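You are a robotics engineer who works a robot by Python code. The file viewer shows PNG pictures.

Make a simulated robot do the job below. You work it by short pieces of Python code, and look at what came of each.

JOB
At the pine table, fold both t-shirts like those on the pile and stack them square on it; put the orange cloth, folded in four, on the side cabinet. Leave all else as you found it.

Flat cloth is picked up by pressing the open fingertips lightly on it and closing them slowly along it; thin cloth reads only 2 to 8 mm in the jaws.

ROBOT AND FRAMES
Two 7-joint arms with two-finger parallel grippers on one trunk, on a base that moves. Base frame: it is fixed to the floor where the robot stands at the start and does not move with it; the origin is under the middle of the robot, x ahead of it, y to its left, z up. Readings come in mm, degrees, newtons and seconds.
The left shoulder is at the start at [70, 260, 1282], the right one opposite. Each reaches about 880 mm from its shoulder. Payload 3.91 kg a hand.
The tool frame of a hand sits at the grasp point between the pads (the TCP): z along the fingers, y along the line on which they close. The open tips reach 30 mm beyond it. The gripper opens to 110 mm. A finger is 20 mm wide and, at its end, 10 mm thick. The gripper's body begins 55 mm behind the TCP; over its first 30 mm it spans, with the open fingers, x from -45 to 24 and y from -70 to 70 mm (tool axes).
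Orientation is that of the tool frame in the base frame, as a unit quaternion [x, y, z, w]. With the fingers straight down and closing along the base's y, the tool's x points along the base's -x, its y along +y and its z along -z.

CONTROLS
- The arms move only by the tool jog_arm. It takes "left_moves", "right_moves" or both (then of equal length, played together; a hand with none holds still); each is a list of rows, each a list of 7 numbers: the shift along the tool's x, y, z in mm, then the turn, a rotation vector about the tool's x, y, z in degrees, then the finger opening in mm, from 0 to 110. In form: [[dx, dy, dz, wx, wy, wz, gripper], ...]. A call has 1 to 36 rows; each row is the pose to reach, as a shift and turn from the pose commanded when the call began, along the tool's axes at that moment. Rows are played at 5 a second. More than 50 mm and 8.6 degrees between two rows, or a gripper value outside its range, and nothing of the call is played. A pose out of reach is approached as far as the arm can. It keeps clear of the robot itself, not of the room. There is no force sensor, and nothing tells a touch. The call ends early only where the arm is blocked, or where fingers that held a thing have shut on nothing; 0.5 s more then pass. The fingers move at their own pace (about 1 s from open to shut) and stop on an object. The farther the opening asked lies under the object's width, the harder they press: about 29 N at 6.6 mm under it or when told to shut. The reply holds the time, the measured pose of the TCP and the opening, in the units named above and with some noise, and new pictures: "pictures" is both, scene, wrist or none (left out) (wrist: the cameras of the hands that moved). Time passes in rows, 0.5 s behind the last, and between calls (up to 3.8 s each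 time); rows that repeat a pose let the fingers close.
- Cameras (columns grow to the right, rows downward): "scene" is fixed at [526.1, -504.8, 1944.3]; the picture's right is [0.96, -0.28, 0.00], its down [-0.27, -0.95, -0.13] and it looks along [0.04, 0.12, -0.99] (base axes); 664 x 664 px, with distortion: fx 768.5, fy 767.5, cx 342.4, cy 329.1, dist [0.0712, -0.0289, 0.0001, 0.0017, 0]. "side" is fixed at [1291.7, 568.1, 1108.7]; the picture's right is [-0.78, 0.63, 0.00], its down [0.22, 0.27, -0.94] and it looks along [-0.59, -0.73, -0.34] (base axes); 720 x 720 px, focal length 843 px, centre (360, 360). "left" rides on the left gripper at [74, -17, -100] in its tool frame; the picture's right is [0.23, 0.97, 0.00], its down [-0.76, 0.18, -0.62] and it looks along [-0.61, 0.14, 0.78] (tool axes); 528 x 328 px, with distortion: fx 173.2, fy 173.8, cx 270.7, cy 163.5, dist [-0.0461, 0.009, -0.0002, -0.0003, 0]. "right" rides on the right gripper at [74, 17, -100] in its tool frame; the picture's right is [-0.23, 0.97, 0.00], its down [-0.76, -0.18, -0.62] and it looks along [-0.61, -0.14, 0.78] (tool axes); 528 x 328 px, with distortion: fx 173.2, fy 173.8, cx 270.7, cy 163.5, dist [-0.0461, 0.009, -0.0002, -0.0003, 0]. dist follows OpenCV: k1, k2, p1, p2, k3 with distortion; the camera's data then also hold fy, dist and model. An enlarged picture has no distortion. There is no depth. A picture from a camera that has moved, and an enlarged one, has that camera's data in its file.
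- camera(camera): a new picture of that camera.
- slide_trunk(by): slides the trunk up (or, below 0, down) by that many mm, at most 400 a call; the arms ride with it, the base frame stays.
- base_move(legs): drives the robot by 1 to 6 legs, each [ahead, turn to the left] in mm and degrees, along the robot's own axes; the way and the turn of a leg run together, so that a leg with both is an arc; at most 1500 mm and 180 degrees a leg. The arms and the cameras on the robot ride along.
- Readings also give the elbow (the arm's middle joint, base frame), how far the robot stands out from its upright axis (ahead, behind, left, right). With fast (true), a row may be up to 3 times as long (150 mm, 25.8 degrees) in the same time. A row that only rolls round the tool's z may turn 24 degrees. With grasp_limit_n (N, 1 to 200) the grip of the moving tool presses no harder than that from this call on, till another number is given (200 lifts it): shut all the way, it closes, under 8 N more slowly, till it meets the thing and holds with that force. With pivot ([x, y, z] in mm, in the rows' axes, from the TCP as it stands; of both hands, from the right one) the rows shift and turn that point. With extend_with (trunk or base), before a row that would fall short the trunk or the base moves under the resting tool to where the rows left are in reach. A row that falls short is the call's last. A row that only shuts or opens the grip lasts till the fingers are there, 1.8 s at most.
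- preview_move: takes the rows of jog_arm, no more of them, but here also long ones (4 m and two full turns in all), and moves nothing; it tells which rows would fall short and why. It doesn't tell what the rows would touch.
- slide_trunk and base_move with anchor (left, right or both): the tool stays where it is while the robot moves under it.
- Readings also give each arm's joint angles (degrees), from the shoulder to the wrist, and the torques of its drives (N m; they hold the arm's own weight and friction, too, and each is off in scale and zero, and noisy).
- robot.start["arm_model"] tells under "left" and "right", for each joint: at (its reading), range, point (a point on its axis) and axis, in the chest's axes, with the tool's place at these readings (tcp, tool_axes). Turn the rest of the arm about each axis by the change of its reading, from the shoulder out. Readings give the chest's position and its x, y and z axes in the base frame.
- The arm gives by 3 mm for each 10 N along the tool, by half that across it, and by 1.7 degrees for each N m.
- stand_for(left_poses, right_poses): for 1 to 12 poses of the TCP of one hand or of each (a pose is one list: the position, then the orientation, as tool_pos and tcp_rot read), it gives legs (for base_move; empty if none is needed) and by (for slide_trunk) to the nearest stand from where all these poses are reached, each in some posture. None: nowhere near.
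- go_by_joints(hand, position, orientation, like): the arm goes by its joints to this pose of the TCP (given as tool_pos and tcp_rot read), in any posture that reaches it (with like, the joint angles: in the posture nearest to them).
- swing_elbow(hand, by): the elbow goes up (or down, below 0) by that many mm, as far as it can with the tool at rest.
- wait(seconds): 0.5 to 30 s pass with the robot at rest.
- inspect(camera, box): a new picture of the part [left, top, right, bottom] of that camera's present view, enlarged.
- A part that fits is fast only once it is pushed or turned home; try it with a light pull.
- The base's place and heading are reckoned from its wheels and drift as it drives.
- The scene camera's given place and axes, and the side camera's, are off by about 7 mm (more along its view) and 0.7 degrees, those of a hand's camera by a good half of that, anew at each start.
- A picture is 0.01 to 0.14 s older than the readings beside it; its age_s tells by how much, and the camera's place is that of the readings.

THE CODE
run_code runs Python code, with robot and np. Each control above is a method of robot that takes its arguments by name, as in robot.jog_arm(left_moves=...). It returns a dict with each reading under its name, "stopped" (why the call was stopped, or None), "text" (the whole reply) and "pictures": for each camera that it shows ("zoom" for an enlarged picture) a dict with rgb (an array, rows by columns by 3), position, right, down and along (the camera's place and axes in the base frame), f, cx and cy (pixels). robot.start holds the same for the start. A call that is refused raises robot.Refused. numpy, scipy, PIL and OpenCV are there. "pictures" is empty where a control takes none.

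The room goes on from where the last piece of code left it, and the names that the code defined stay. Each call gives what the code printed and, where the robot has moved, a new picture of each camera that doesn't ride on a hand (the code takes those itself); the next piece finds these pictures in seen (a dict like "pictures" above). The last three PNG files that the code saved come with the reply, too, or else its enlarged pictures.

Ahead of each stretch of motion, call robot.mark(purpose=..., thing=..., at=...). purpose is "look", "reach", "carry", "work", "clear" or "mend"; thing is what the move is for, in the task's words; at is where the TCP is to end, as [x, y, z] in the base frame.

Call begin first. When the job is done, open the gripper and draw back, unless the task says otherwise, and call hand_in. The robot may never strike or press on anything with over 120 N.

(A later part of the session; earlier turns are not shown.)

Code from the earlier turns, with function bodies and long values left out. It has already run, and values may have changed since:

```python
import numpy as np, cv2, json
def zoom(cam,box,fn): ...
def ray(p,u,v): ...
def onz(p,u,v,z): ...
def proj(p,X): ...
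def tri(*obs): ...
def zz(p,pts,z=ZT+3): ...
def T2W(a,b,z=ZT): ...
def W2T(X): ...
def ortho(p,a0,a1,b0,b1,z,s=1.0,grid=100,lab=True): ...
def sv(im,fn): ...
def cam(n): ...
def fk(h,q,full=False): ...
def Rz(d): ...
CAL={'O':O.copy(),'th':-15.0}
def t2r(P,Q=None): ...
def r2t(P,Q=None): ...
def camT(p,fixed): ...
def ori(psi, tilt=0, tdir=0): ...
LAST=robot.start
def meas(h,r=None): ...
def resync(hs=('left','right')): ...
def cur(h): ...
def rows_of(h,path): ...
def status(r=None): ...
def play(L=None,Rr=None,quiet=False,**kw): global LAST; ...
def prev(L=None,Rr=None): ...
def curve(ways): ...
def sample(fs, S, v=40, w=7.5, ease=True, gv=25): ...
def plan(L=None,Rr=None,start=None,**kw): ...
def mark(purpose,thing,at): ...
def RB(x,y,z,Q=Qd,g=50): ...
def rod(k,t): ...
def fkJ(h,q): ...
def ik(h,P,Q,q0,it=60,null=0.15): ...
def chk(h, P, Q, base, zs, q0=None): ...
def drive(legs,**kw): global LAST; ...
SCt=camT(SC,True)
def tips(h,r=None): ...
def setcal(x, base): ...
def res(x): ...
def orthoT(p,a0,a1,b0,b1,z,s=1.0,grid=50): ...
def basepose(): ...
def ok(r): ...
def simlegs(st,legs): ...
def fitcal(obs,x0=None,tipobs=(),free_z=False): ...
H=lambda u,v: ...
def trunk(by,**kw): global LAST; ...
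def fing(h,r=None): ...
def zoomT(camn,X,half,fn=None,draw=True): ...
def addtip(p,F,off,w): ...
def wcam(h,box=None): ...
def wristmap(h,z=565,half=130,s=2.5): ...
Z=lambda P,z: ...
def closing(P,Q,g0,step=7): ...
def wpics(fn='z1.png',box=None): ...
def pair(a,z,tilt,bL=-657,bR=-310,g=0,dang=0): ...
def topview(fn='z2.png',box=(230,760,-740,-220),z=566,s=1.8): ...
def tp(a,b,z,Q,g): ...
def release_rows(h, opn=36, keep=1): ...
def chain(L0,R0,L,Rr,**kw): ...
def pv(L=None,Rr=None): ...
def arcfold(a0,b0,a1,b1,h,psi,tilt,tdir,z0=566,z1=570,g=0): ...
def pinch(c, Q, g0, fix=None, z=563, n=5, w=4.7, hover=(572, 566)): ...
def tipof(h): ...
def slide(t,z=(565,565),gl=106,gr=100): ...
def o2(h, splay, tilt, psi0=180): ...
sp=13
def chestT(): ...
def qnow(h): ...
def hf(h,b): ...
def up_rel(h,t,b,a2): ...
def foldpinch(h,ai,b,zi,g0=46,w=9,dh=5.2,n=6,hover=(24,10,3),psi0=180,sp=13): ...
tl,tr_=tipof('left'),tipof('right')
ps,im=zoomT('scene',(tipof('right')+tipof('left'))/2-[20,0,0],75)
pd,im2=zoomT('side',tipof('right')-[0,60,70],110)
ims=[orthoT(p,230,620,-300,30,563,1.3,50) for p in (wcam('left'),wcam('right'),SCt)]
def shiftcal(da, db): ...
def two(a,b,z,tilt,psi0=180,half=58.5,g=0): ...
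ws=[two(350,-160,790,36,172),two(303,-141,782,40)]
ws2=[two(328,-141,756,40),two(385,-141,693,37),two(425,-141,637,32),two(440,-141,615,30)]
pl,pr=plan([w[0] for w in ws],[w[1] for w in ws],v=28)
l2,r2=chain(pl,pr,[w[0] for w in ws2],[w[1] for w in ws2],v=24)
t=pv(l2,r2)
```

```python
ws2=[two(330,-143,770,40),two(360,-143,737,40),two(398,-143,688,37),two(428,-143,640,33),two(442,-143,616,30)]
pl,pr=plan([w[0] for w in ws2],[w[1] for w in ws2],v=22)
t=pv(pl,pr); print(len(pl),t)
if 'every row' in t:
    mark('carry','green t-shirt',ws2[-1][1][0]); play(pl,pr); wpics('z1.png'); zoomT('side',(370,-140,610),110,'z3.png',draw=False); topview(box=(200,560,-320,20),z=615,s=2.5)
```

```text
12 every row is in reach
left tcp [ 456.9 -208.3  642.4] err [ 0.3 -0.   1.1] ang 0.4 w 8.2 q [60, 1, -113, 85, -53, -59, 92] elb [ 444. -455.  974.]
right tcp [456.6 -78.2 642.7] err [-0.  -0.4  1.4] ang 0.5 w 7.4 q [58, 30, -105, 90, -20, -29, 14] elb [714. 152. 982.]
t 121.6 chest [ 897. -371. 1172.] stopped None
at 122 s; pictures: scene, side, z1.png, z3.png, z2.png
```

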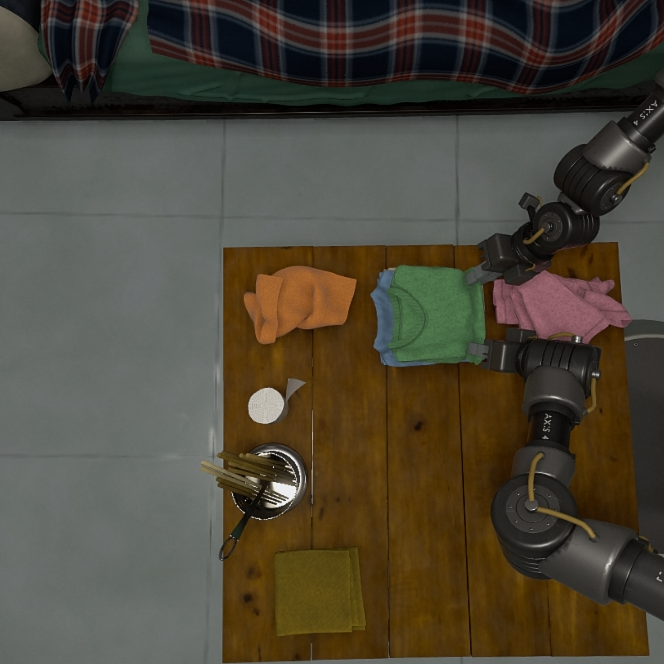

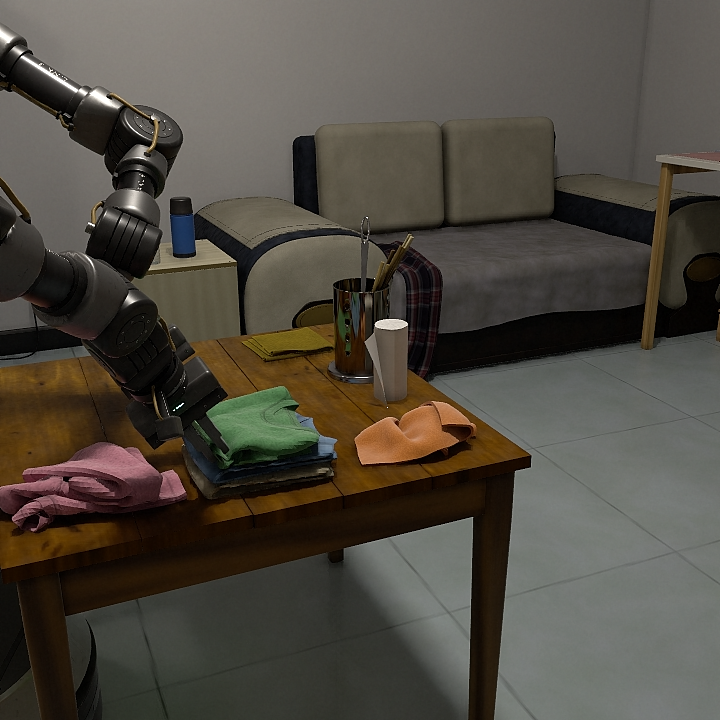

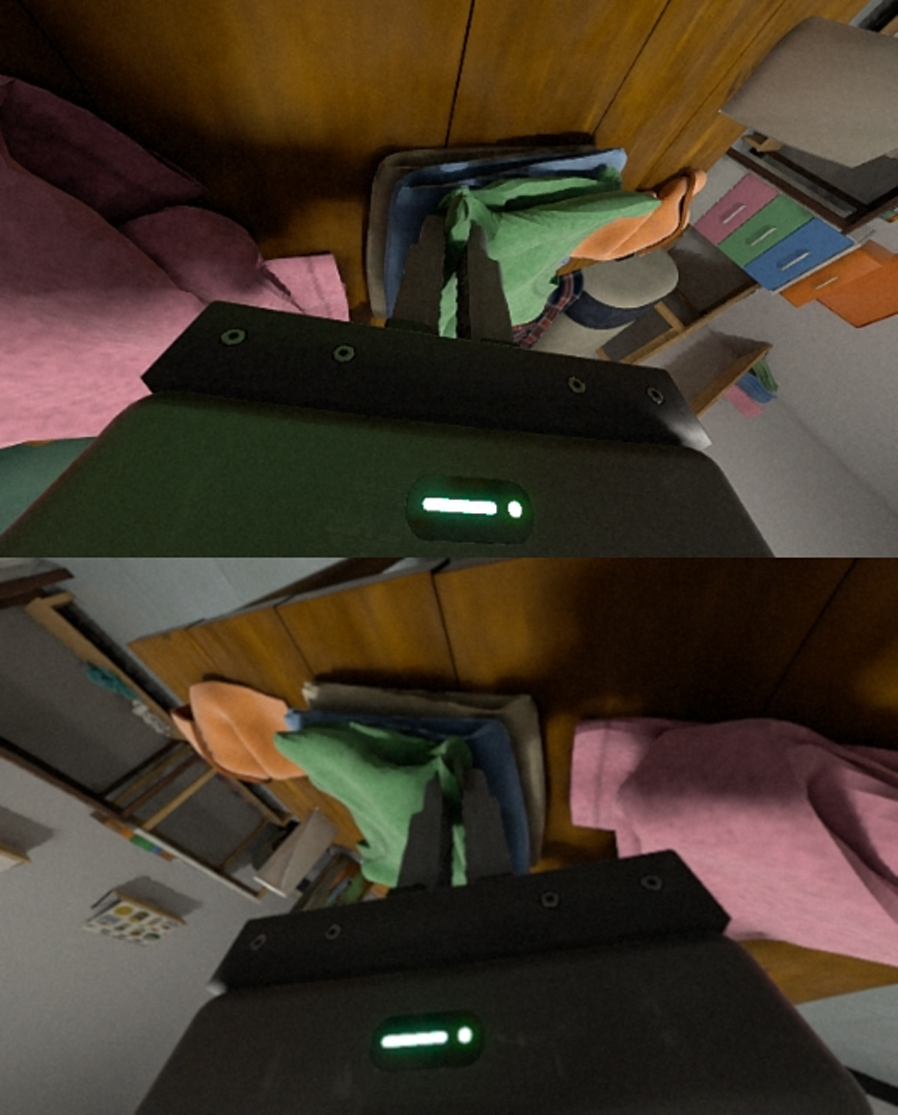

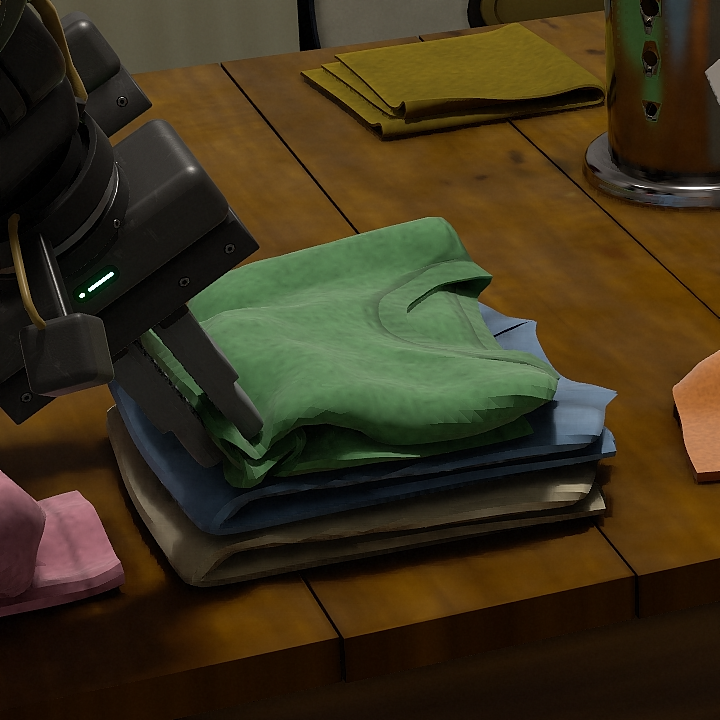

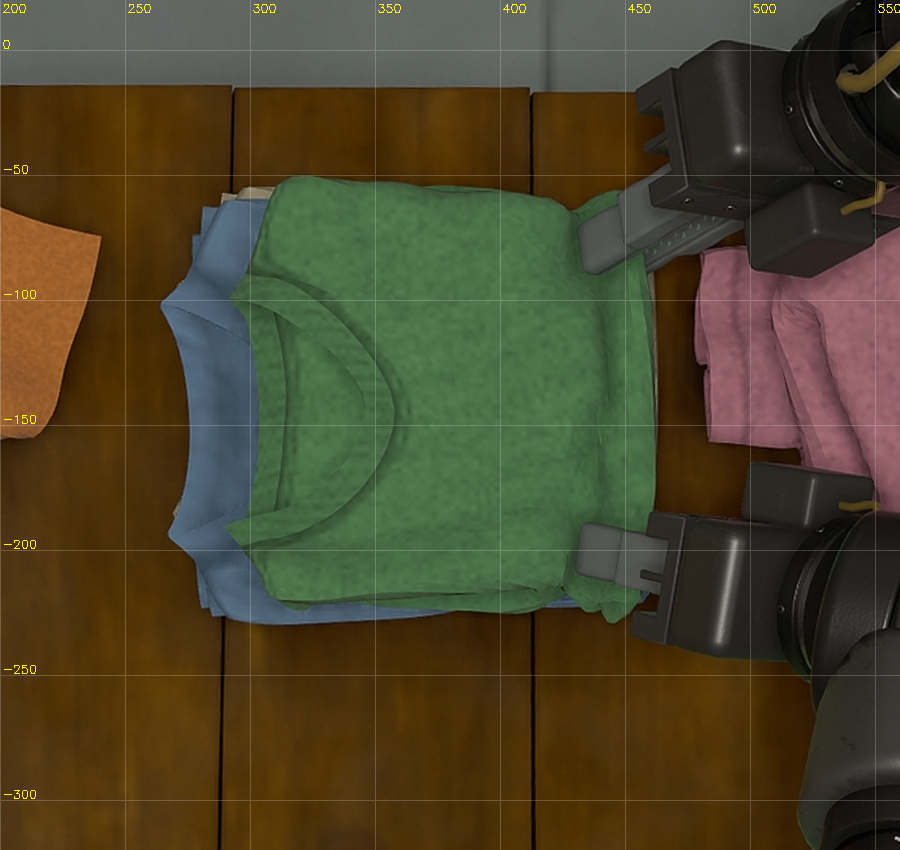

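```python
ws2=[two(436,-144,630,32),two(424,-145,628,32),two(421,-145,616,30)]
pl,pr=plan([w[0] for w in ws2],[w[1] for w in ws2],v=11)
t=pv(pl,pr); print(len(pl),t)
if 'every row' in t:
    mark('carry','green t-shirt',ws2[-1][1][0]); play(pl,pr); zoomT('side',(370,-140,610),110,'z3.png',draw=False); topview(box=(200,560,-320,20),z=615,s=2.5)
```

```text
5 every row is in reach
left tcp [ 436.  -210.9  643.3] err [ 0.4 -0.6  2. ] ang 0.2 w 8.2 q [62, 2, -114, 84, -49, -56, 90] elb [ 435. -460.  984.]
right tcp [436.2 -80.5 643.4] err [ 0.6 -0.7  2.1] ang 0.3 w 7.4 q [58, 28, -104, 86, -22, -26, 14] elb [702. 141. 982.]
t 123.4 chest [ 897. -371. 1172.] stopped None
at 123 s; pictures: scene, side, z3.png, z2.png
```

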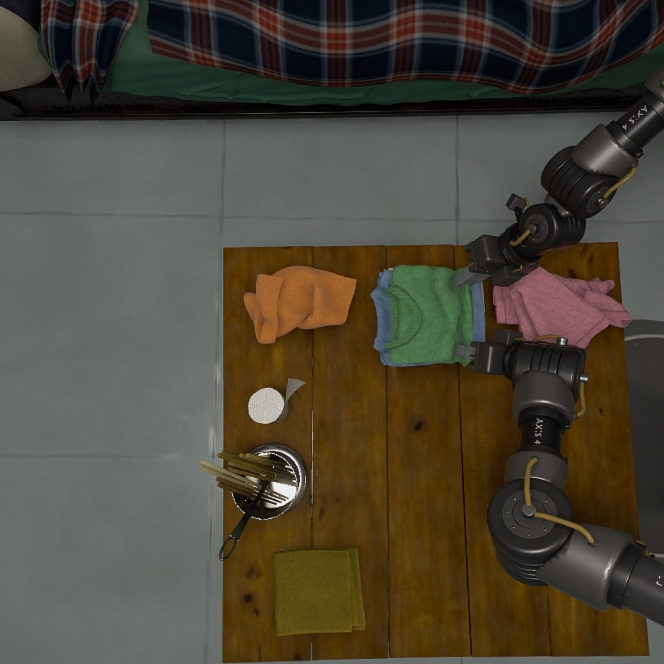

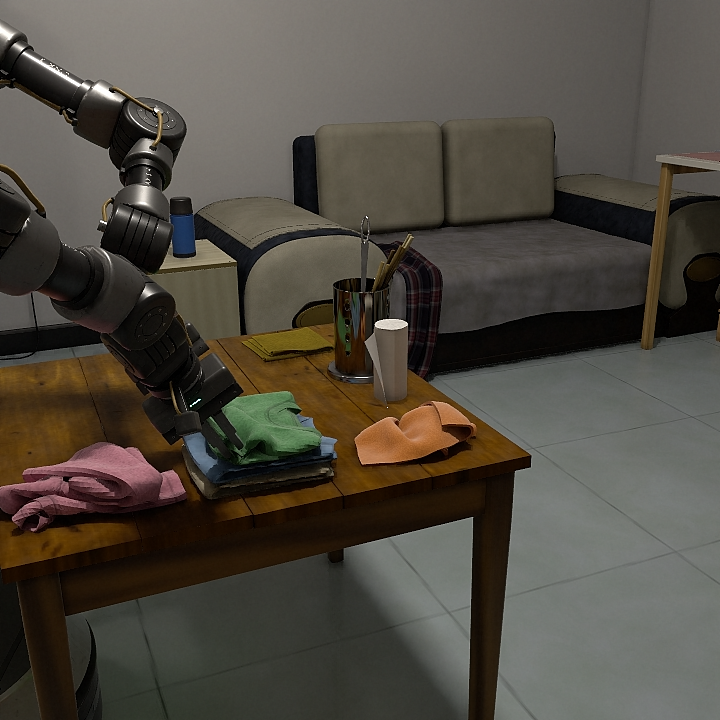

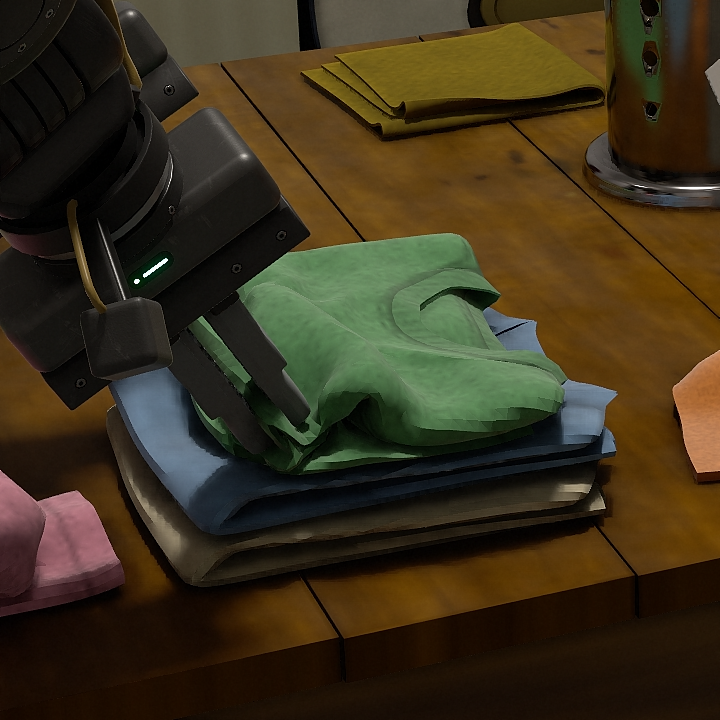

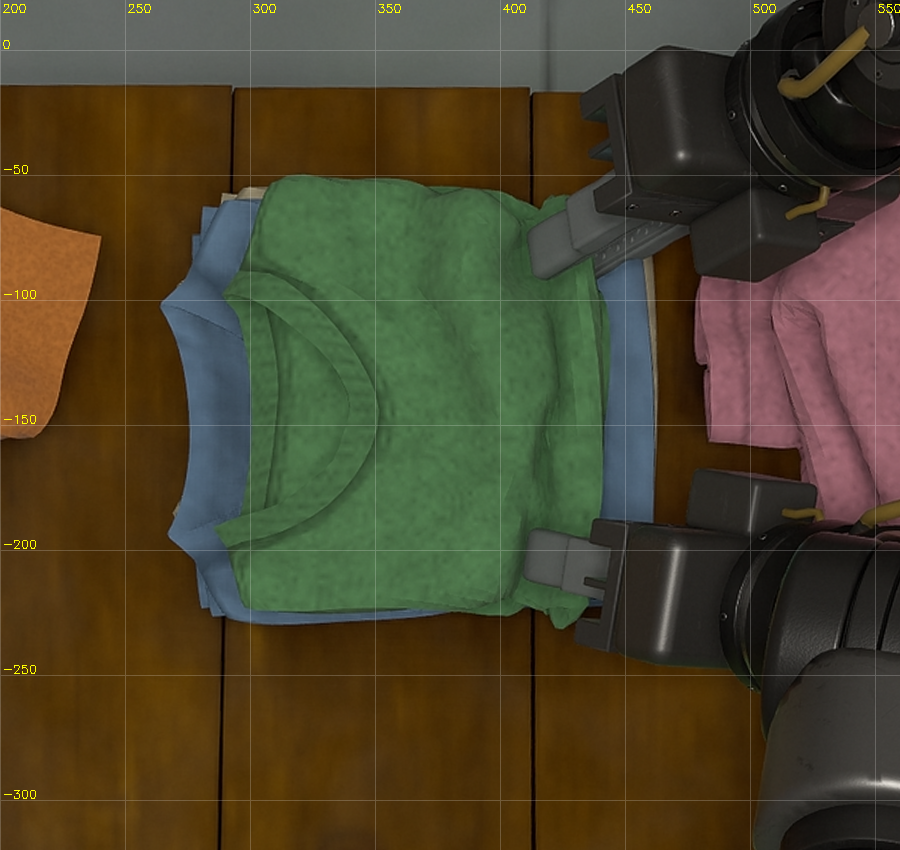

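```python
ws2=[two(408,-145,662,34),two(362,-145,735,39),two(320,-145,776,40)]
ws3=[two(340,-145,745,40),two(378,-145,693,37),two(408,-145,645,33),two(423,-145,618,30)]
pl,pr=plan([w[0] for w in ws2],[w[1] for w in ws2],v=28)
pl,pr=chain(pl,pr,[w[0] for w in ws3],[w[1] for w in ws3],v=22)
t=pv(pl,pr); print(len(pl),t)
if 'every row' in t:
    mark('mend','green t-shirt',ws3[-1][1][0]); play(pl,pr); wpics('z1.png',[130,40,410,214]); zoomT('side',(370,-140,610),110,'z3.png',draw=False); topview(box=(200,560,-320,20),z=615,s=2.5)
```

```text
18 every row is in reach
left tcp [ 437.5 -210.2  644.3] err [-0.1 -0.   1. ] ang 0.3 w 8.2 q [62, 2, -113, 84, -50, -57, 89] elb [ 437. -462.  981.]
right tcp [437.8 -80.1 644.4] err [ 0.2 -0.3  1.1] ang 0.3 w 7.4 q [58, 28, -104, 87, -22, -27, 14] elb [703. 143. 983.]
t 127.5 chest [ 896. -371. 1173.] stopped None
at 127 s; pictures: scene, side, z1.png, z3.png, z2.png
```

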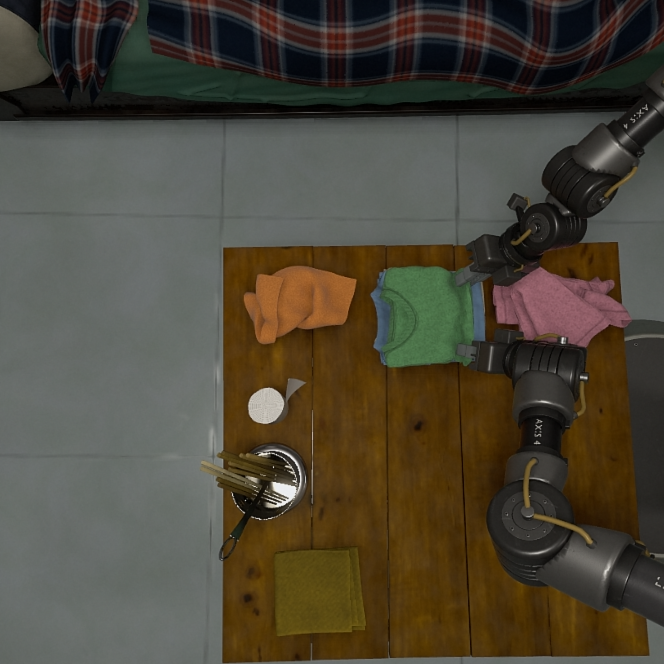

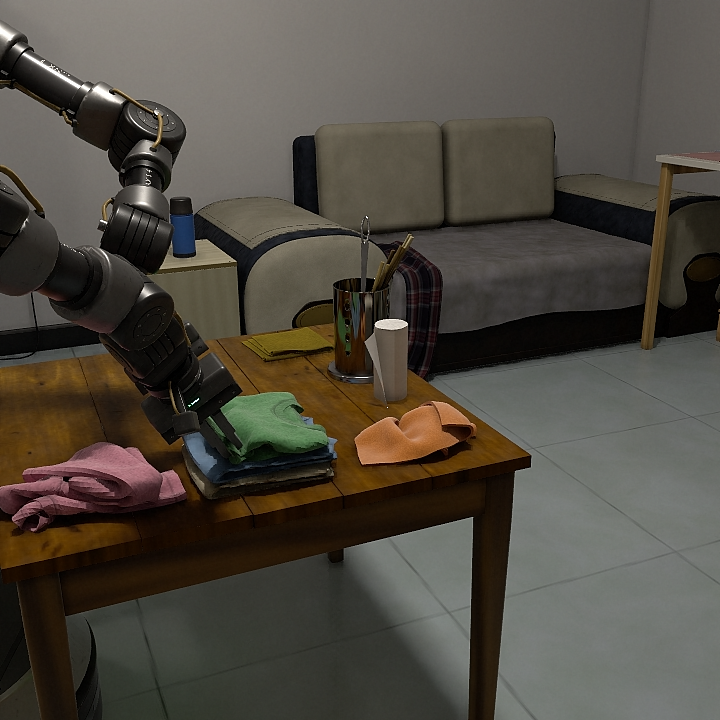

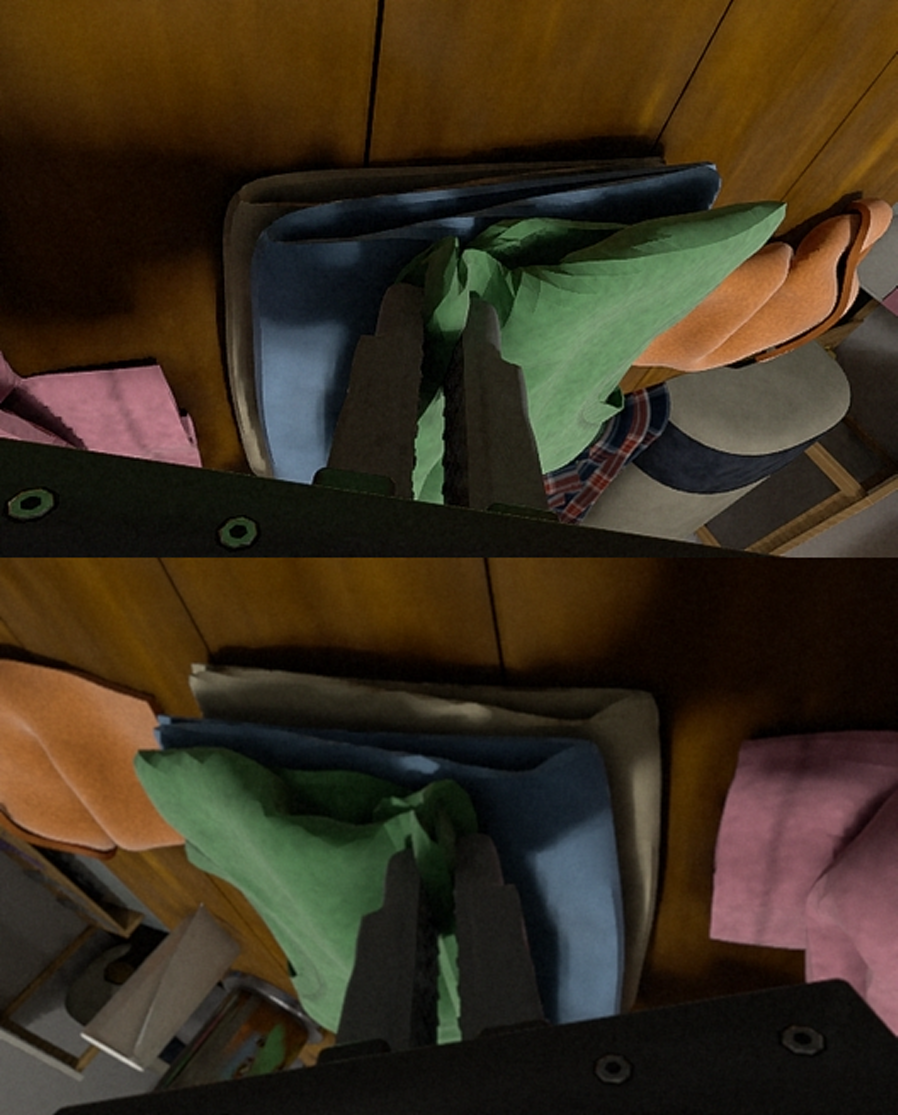

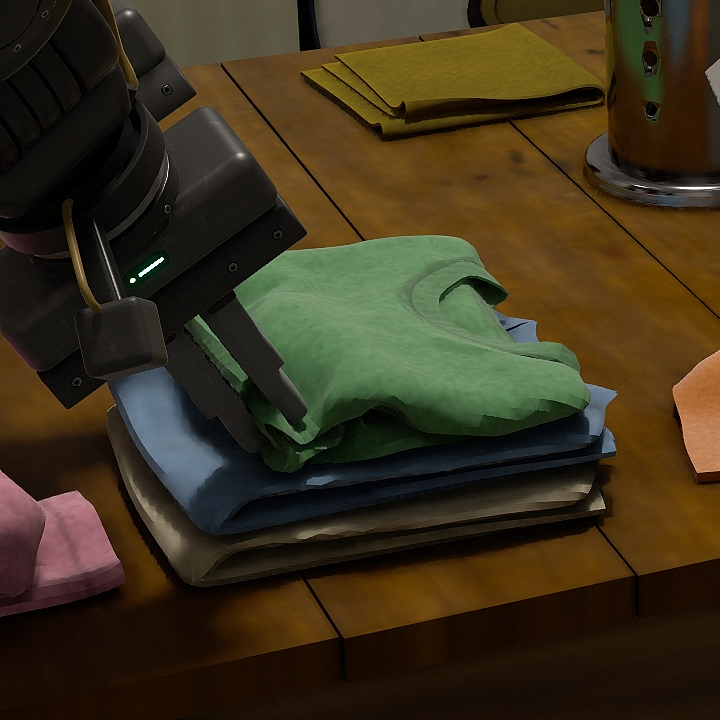

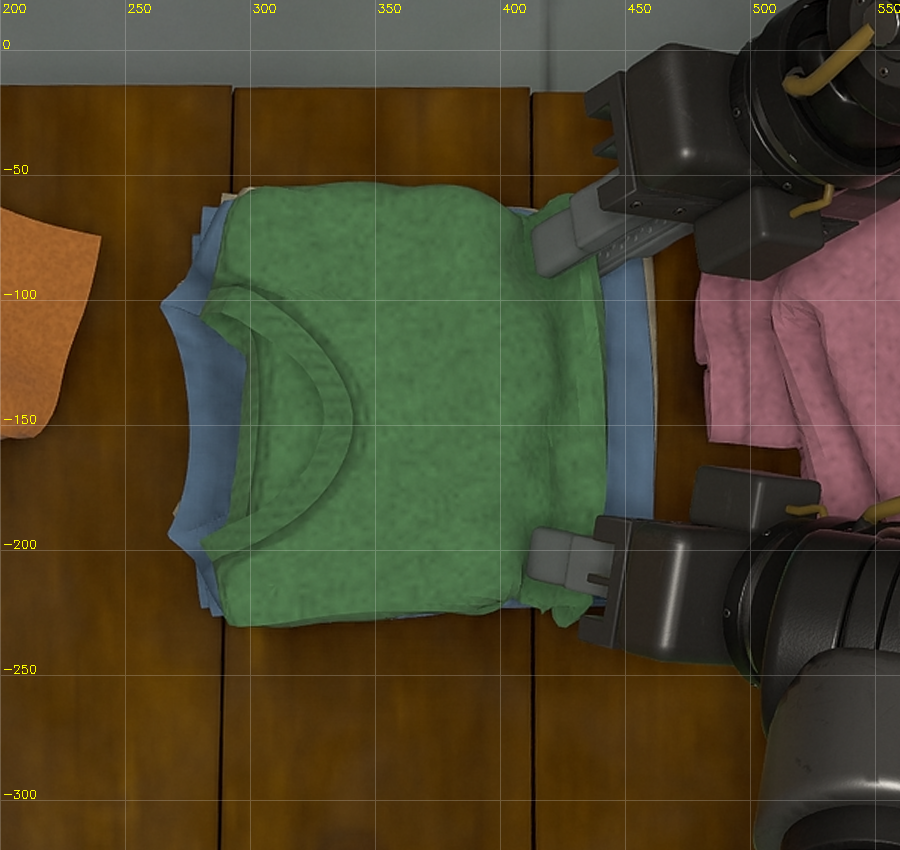

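```python
pa=wcam('left',[260,85,390,166]); pb=wcam('right',[145,75,275,156])
g=lambda im:(255*(im/255.)**0.65).astype(np.uint8)
sv(cv2.resize(np.vstack([g(pa['rgb'])[::-1,::-1],g(pb['rgb'])[::-1,::-1]]),None,fx=2,fy=2,interpolation=cv2.INTER_CUBIC),'z1.png')
p,im=zoomT('side',(350,-90,615),60,draw=False); sv(g(im),'z2.png')
```

```text
at 127 s; pictures: z1.png, z2.png
```

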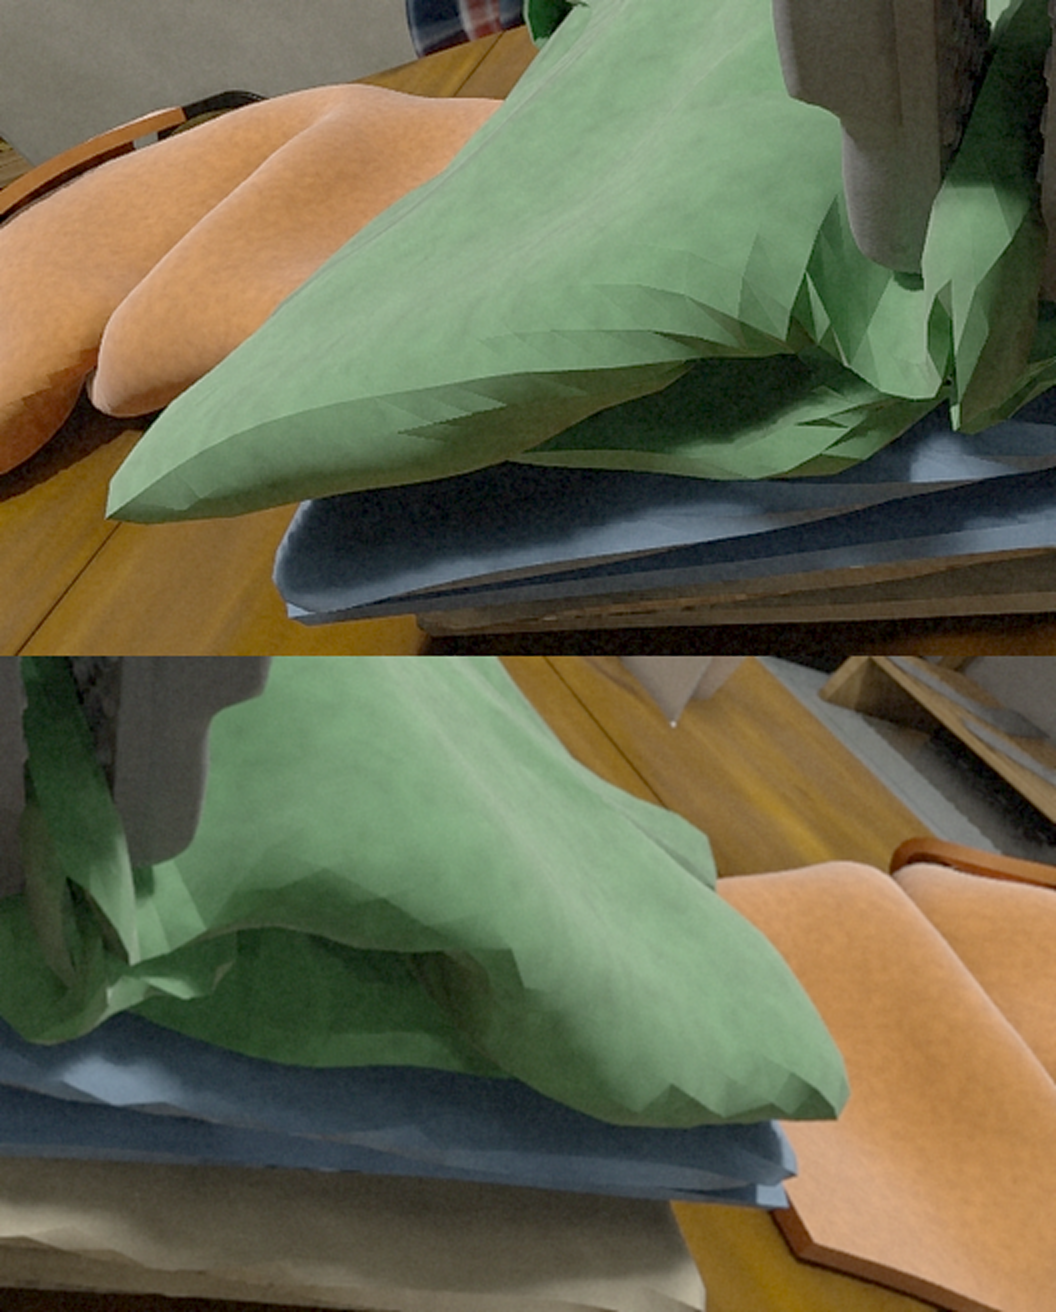

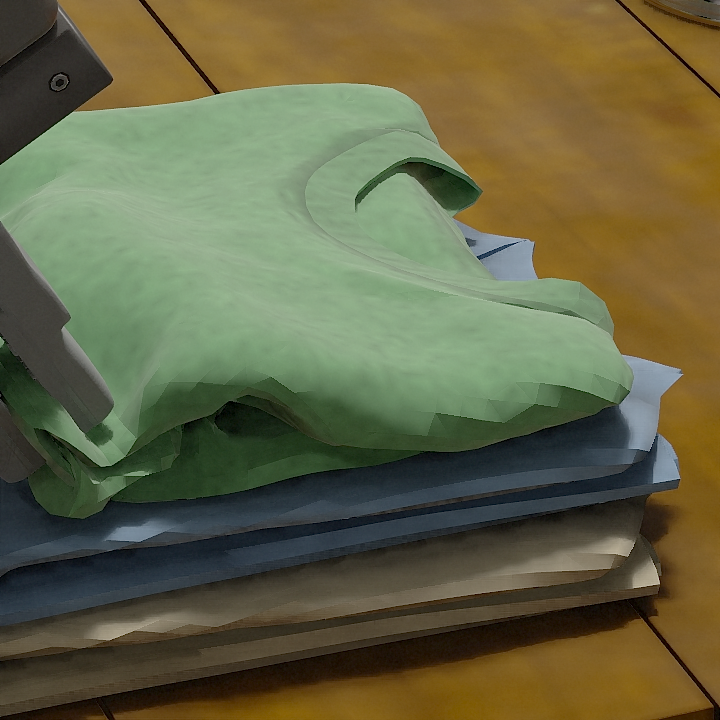

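```python
ws2=[two(404,-144,664,34),two(352,-143,742,39),two(300,-143,781,41)]
pl,pr=plan([w[0] for w in ws2],[w[1] for w in ws2],v=28)
t=pv(pl,pr); print(len(pl),t)
if 'every row' in t:
    mark('mend','green t-shirt',(445,-85,642)); play(pl,pr); wpics('z1.png'); pd,_=zoomT('side',tipof('right')-[0,60,90],110,'z3.png',draw=False); ps,_=topview(box=(200,560,-320,20),z=615,s=2.5)
```

```text
9 every row is in reach
left tcp [ 319.  -208.5  802.9] err [-0.2 -0.3 -0.1] ang 0.2 w 8.2 q [76, 8, -100, 90, -69, -56, 92] elb [ 388. -484. 1073.]
right tcp [318.8 -78.7 803. ] err [-0.3 -0.9 -0. ] ang 0.2 w 7.4 q [72, 25, -96, 87, -31, -25, 19] elb [ 655.  142. 1061.]
t 129.9 chest [ 896. -370. 1173.] stopped None
at 131 s; pictures: scene, side, z1.png, z3.png, z2.png
```

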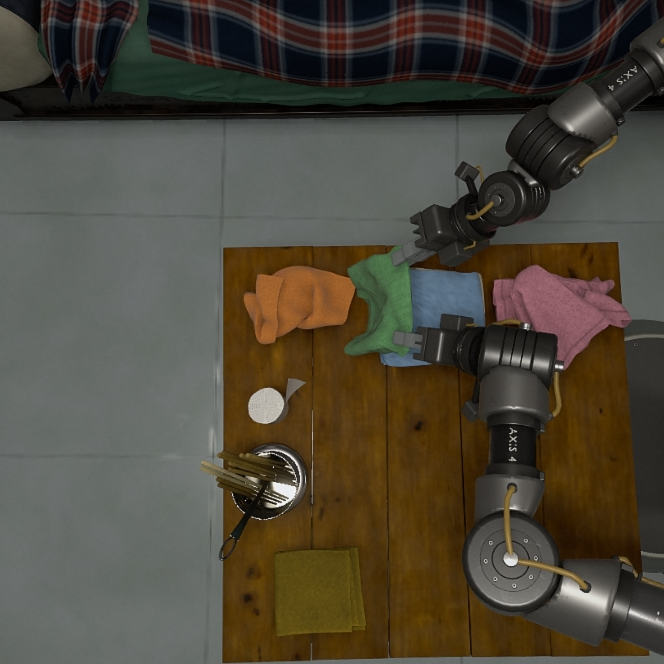

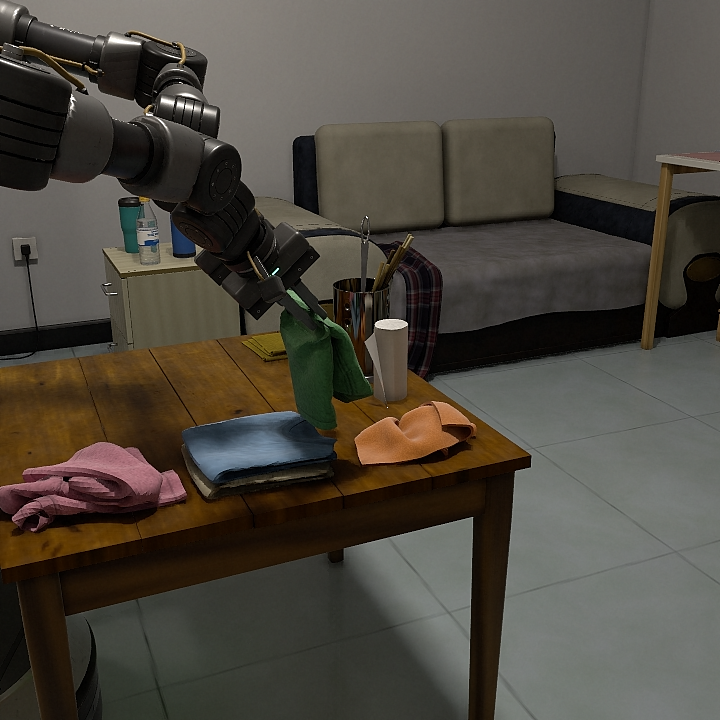

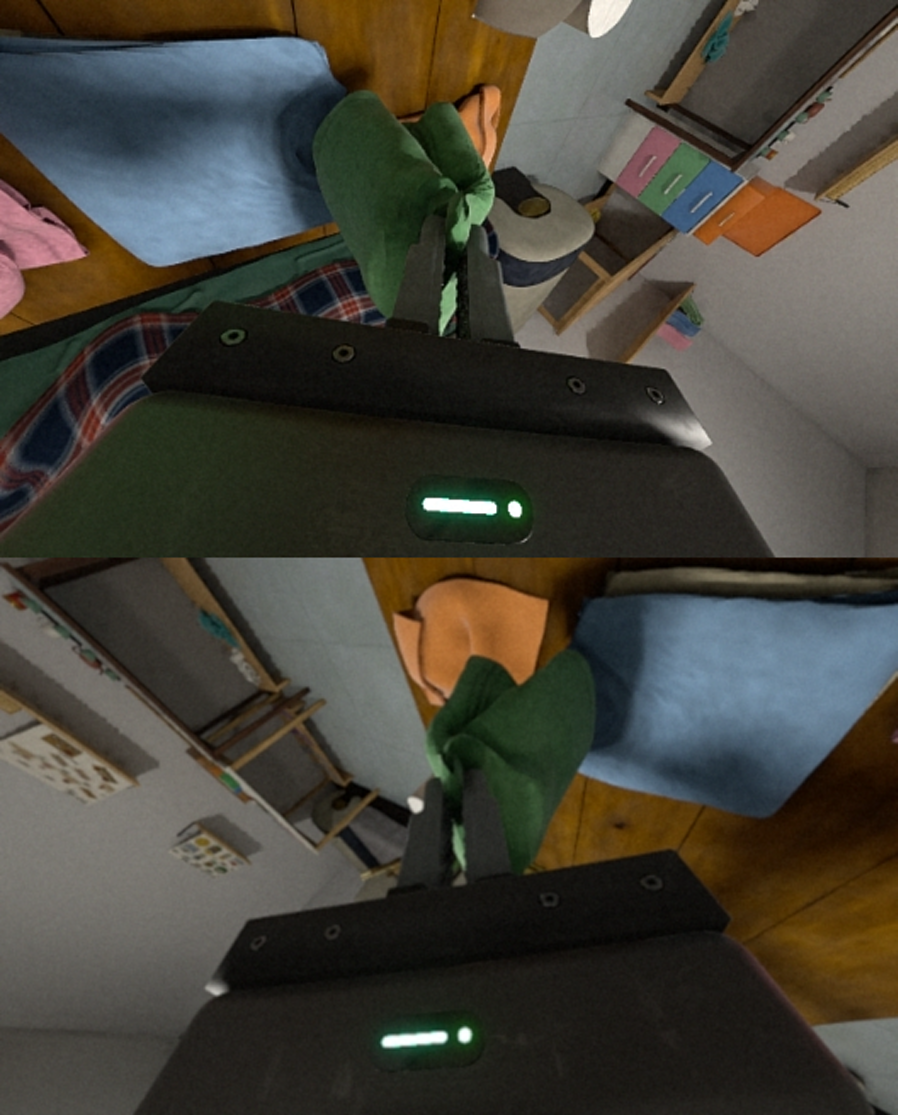

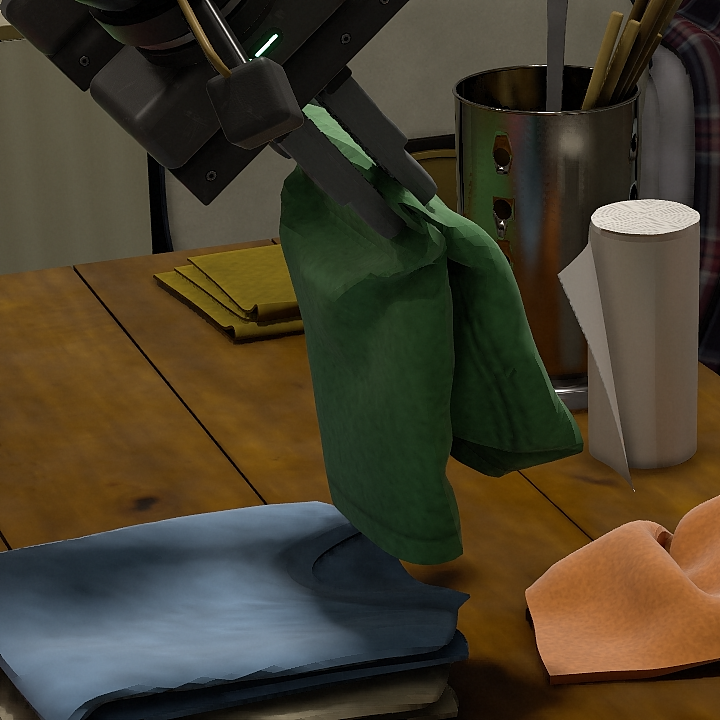

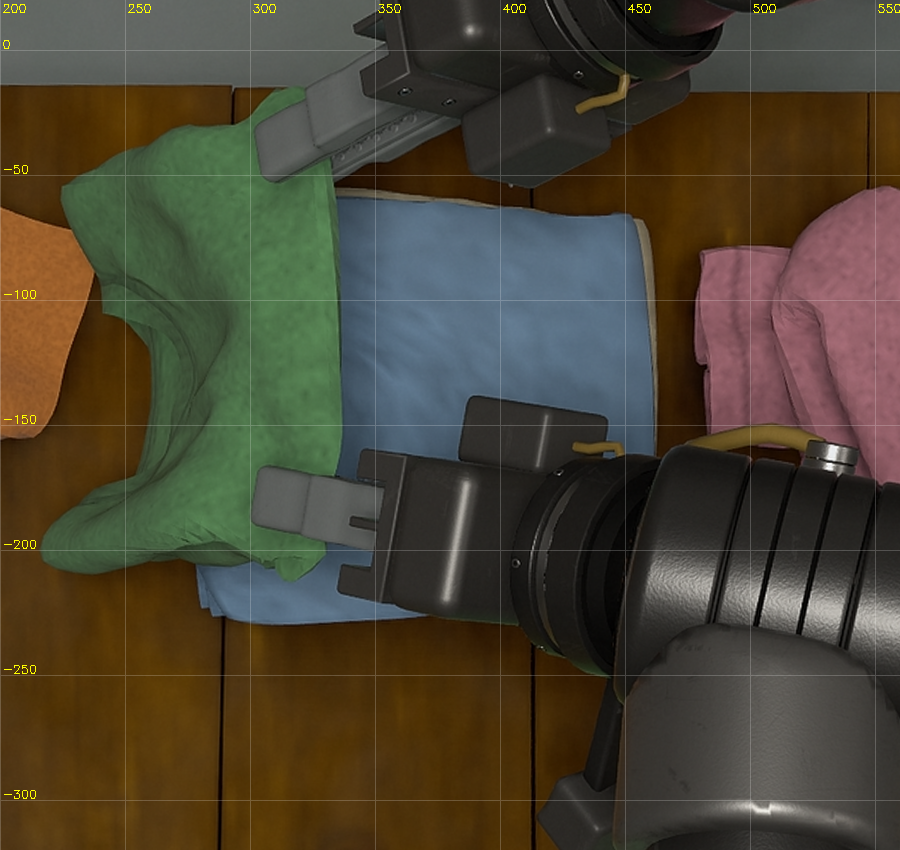

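```python
ws2=[two(320,-143,768,42),two(353,-143,737,42),two(391,-143,688,38),two(420,-143,641,33),two(434,-143,618,30)]
pl,pr=plan([w[0] for w in ws2],[w[1] for w in ws2],v=22)
t=pv(pl,pr); print(len(pl),t)
def lookpile():
    pa=wcam('left',[230,60,410,172]); pb=wcam('right',[125,55,305,167])
    sv(cv2.resize(np.vstack([g(pa['rgb'])[::-1,::-1],g(pb['rgb'])[::-1,::-1]]),None,fx=1.7,fy=1.7,interpolation=cv2.INTER_CUBIC),'z1.png')
    p,im=zoomT('side',(370,-140,615),100,draw=False); sv(g(im),'z3.png'); topview(box=(200,560,-320,20),z=615,s=2.5)
if 'every row' in t:
    mark('carry','green t-shirt',ws2[-1][1][0]); play(pl,pr); lookpile()
```

```text
11 every row is in reach
left tcp [ 449.  -208.4  644. ] err [ 0.4 -0.2  0.7] ang 0.5 w 8.2 q [61, 2, -113, 84, -51, -58, 91] elb [ 440. -456.  979.]
right tcp [448.5 -78.7 644. ] err [-0.1 -1.   0.7] ang 0.3 w 7.4 q [58, 29, -104, 89, -21, -28, 14] elb [709. 148. 983.]
t 134.6 chest [ 896. -370. 1173.] stopped None
at 135 s; pictures: scene, side, z1.png, z3.png, z2.png
```

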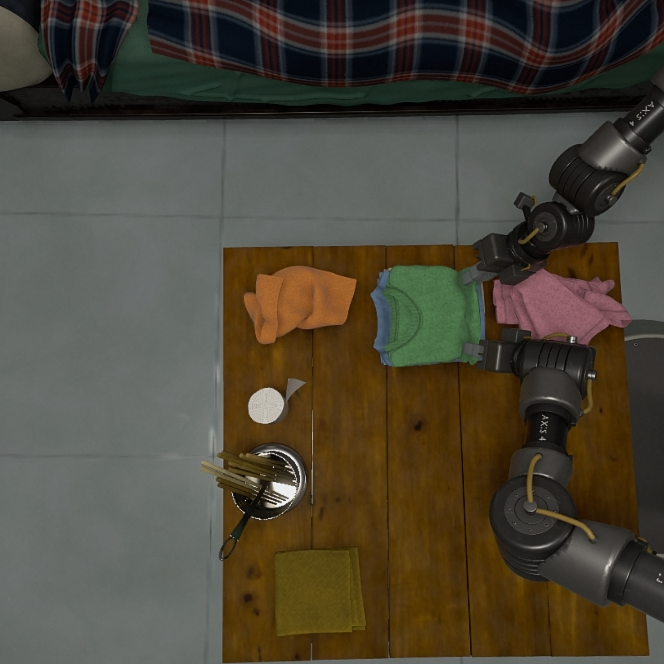

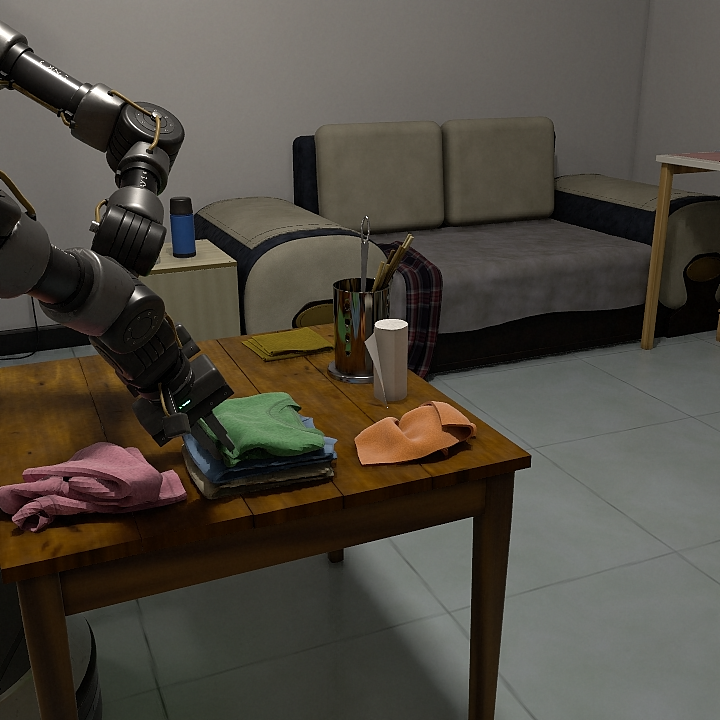

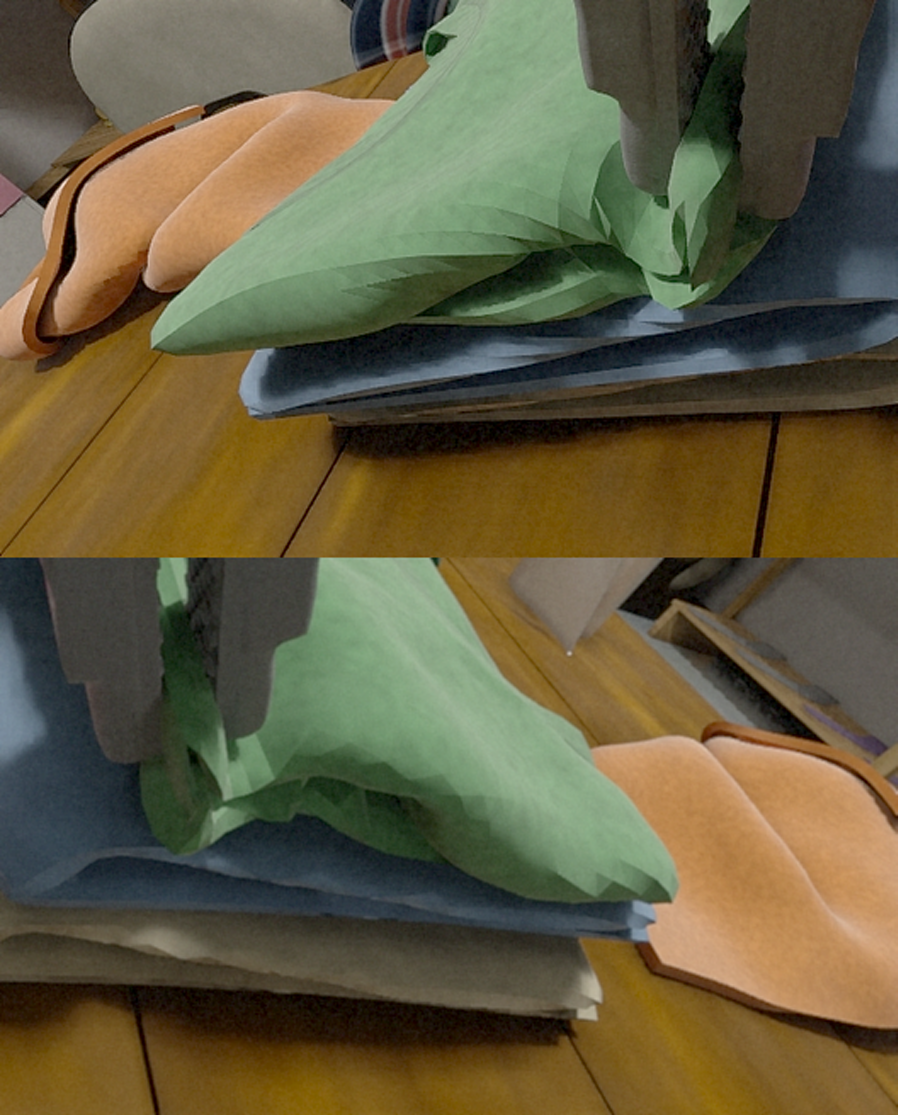

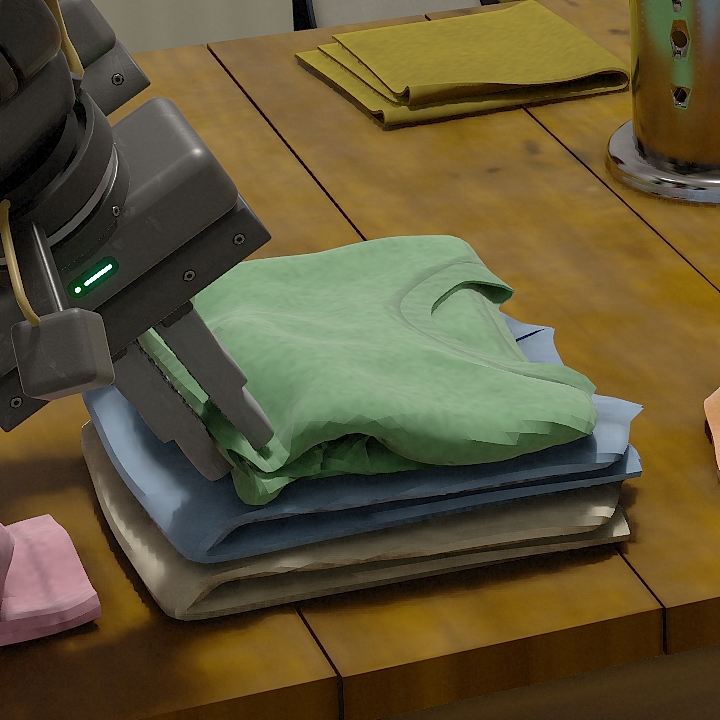

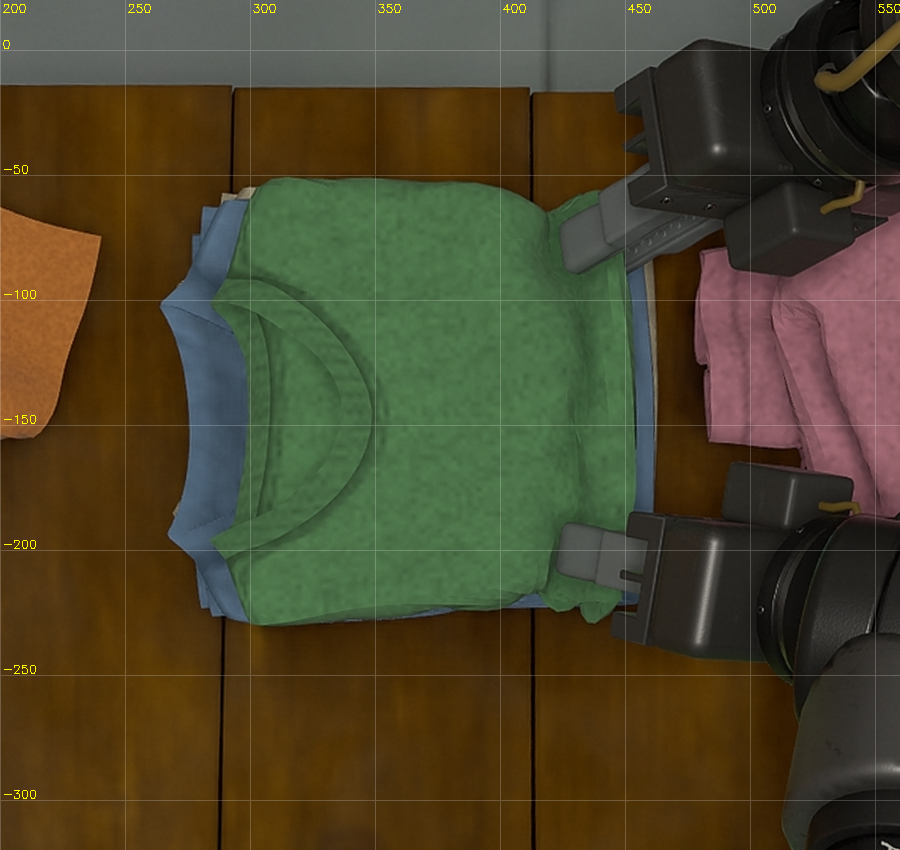

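```python
l0,r0=release_rows('left',38),release_rows('right',38)
PL,QLc,_=l0[-1]; PR,QRc,_=r0[-1]
pl,pr=chain(l0,r0,[(PL+[20,-2,16],QLc,40),(PL+[45,-25,70],o2('left',sp,22),44),tp(540,-400,700,o2('left',10,10,170),50)],
                  [(PR+[20,2,16],QRc,40),(PR+[50,5,75],o2('right',sp,22),44),tp(660,-90,735,o2('right',10,5,170),50)],v=lambda s:16 if s<1 else 40)
t=pv(pl,pr); print(len(pl),t)
if 'every row' in t:
    mark('clear','green t-shirt',pr[-1][0]); play(pl,pr); wpics('z1.png')
    p,im=zoomT('side',(370,-140,615),100,draw=False); sv(g(im),'z3.png'); topview(box=(200,760,-320,20),z=615,s=2.2)
```

```text
13 every row is in reach
left tcp [ 544.9 -406.3  729.5] err [ 0.8 -0.3  0.4] ang 0.3 w 49.5 q [72, 23, -119, 132, -68, -50, 114] elb [ 381. -588. 1046.]
right tcp [663.8 -85.  765. ] err [0.4 0.3 0.6] ang 0.3 w 49.5 q [73, 36, -108, 136, -68, -34, 82] elb [ 703.  189. 1068.]
t 137.6 chest [ 896. -370. 1173.] stopped None
at 138 s; pictures: scene, side, z1.png, z3.png, z2.png
```

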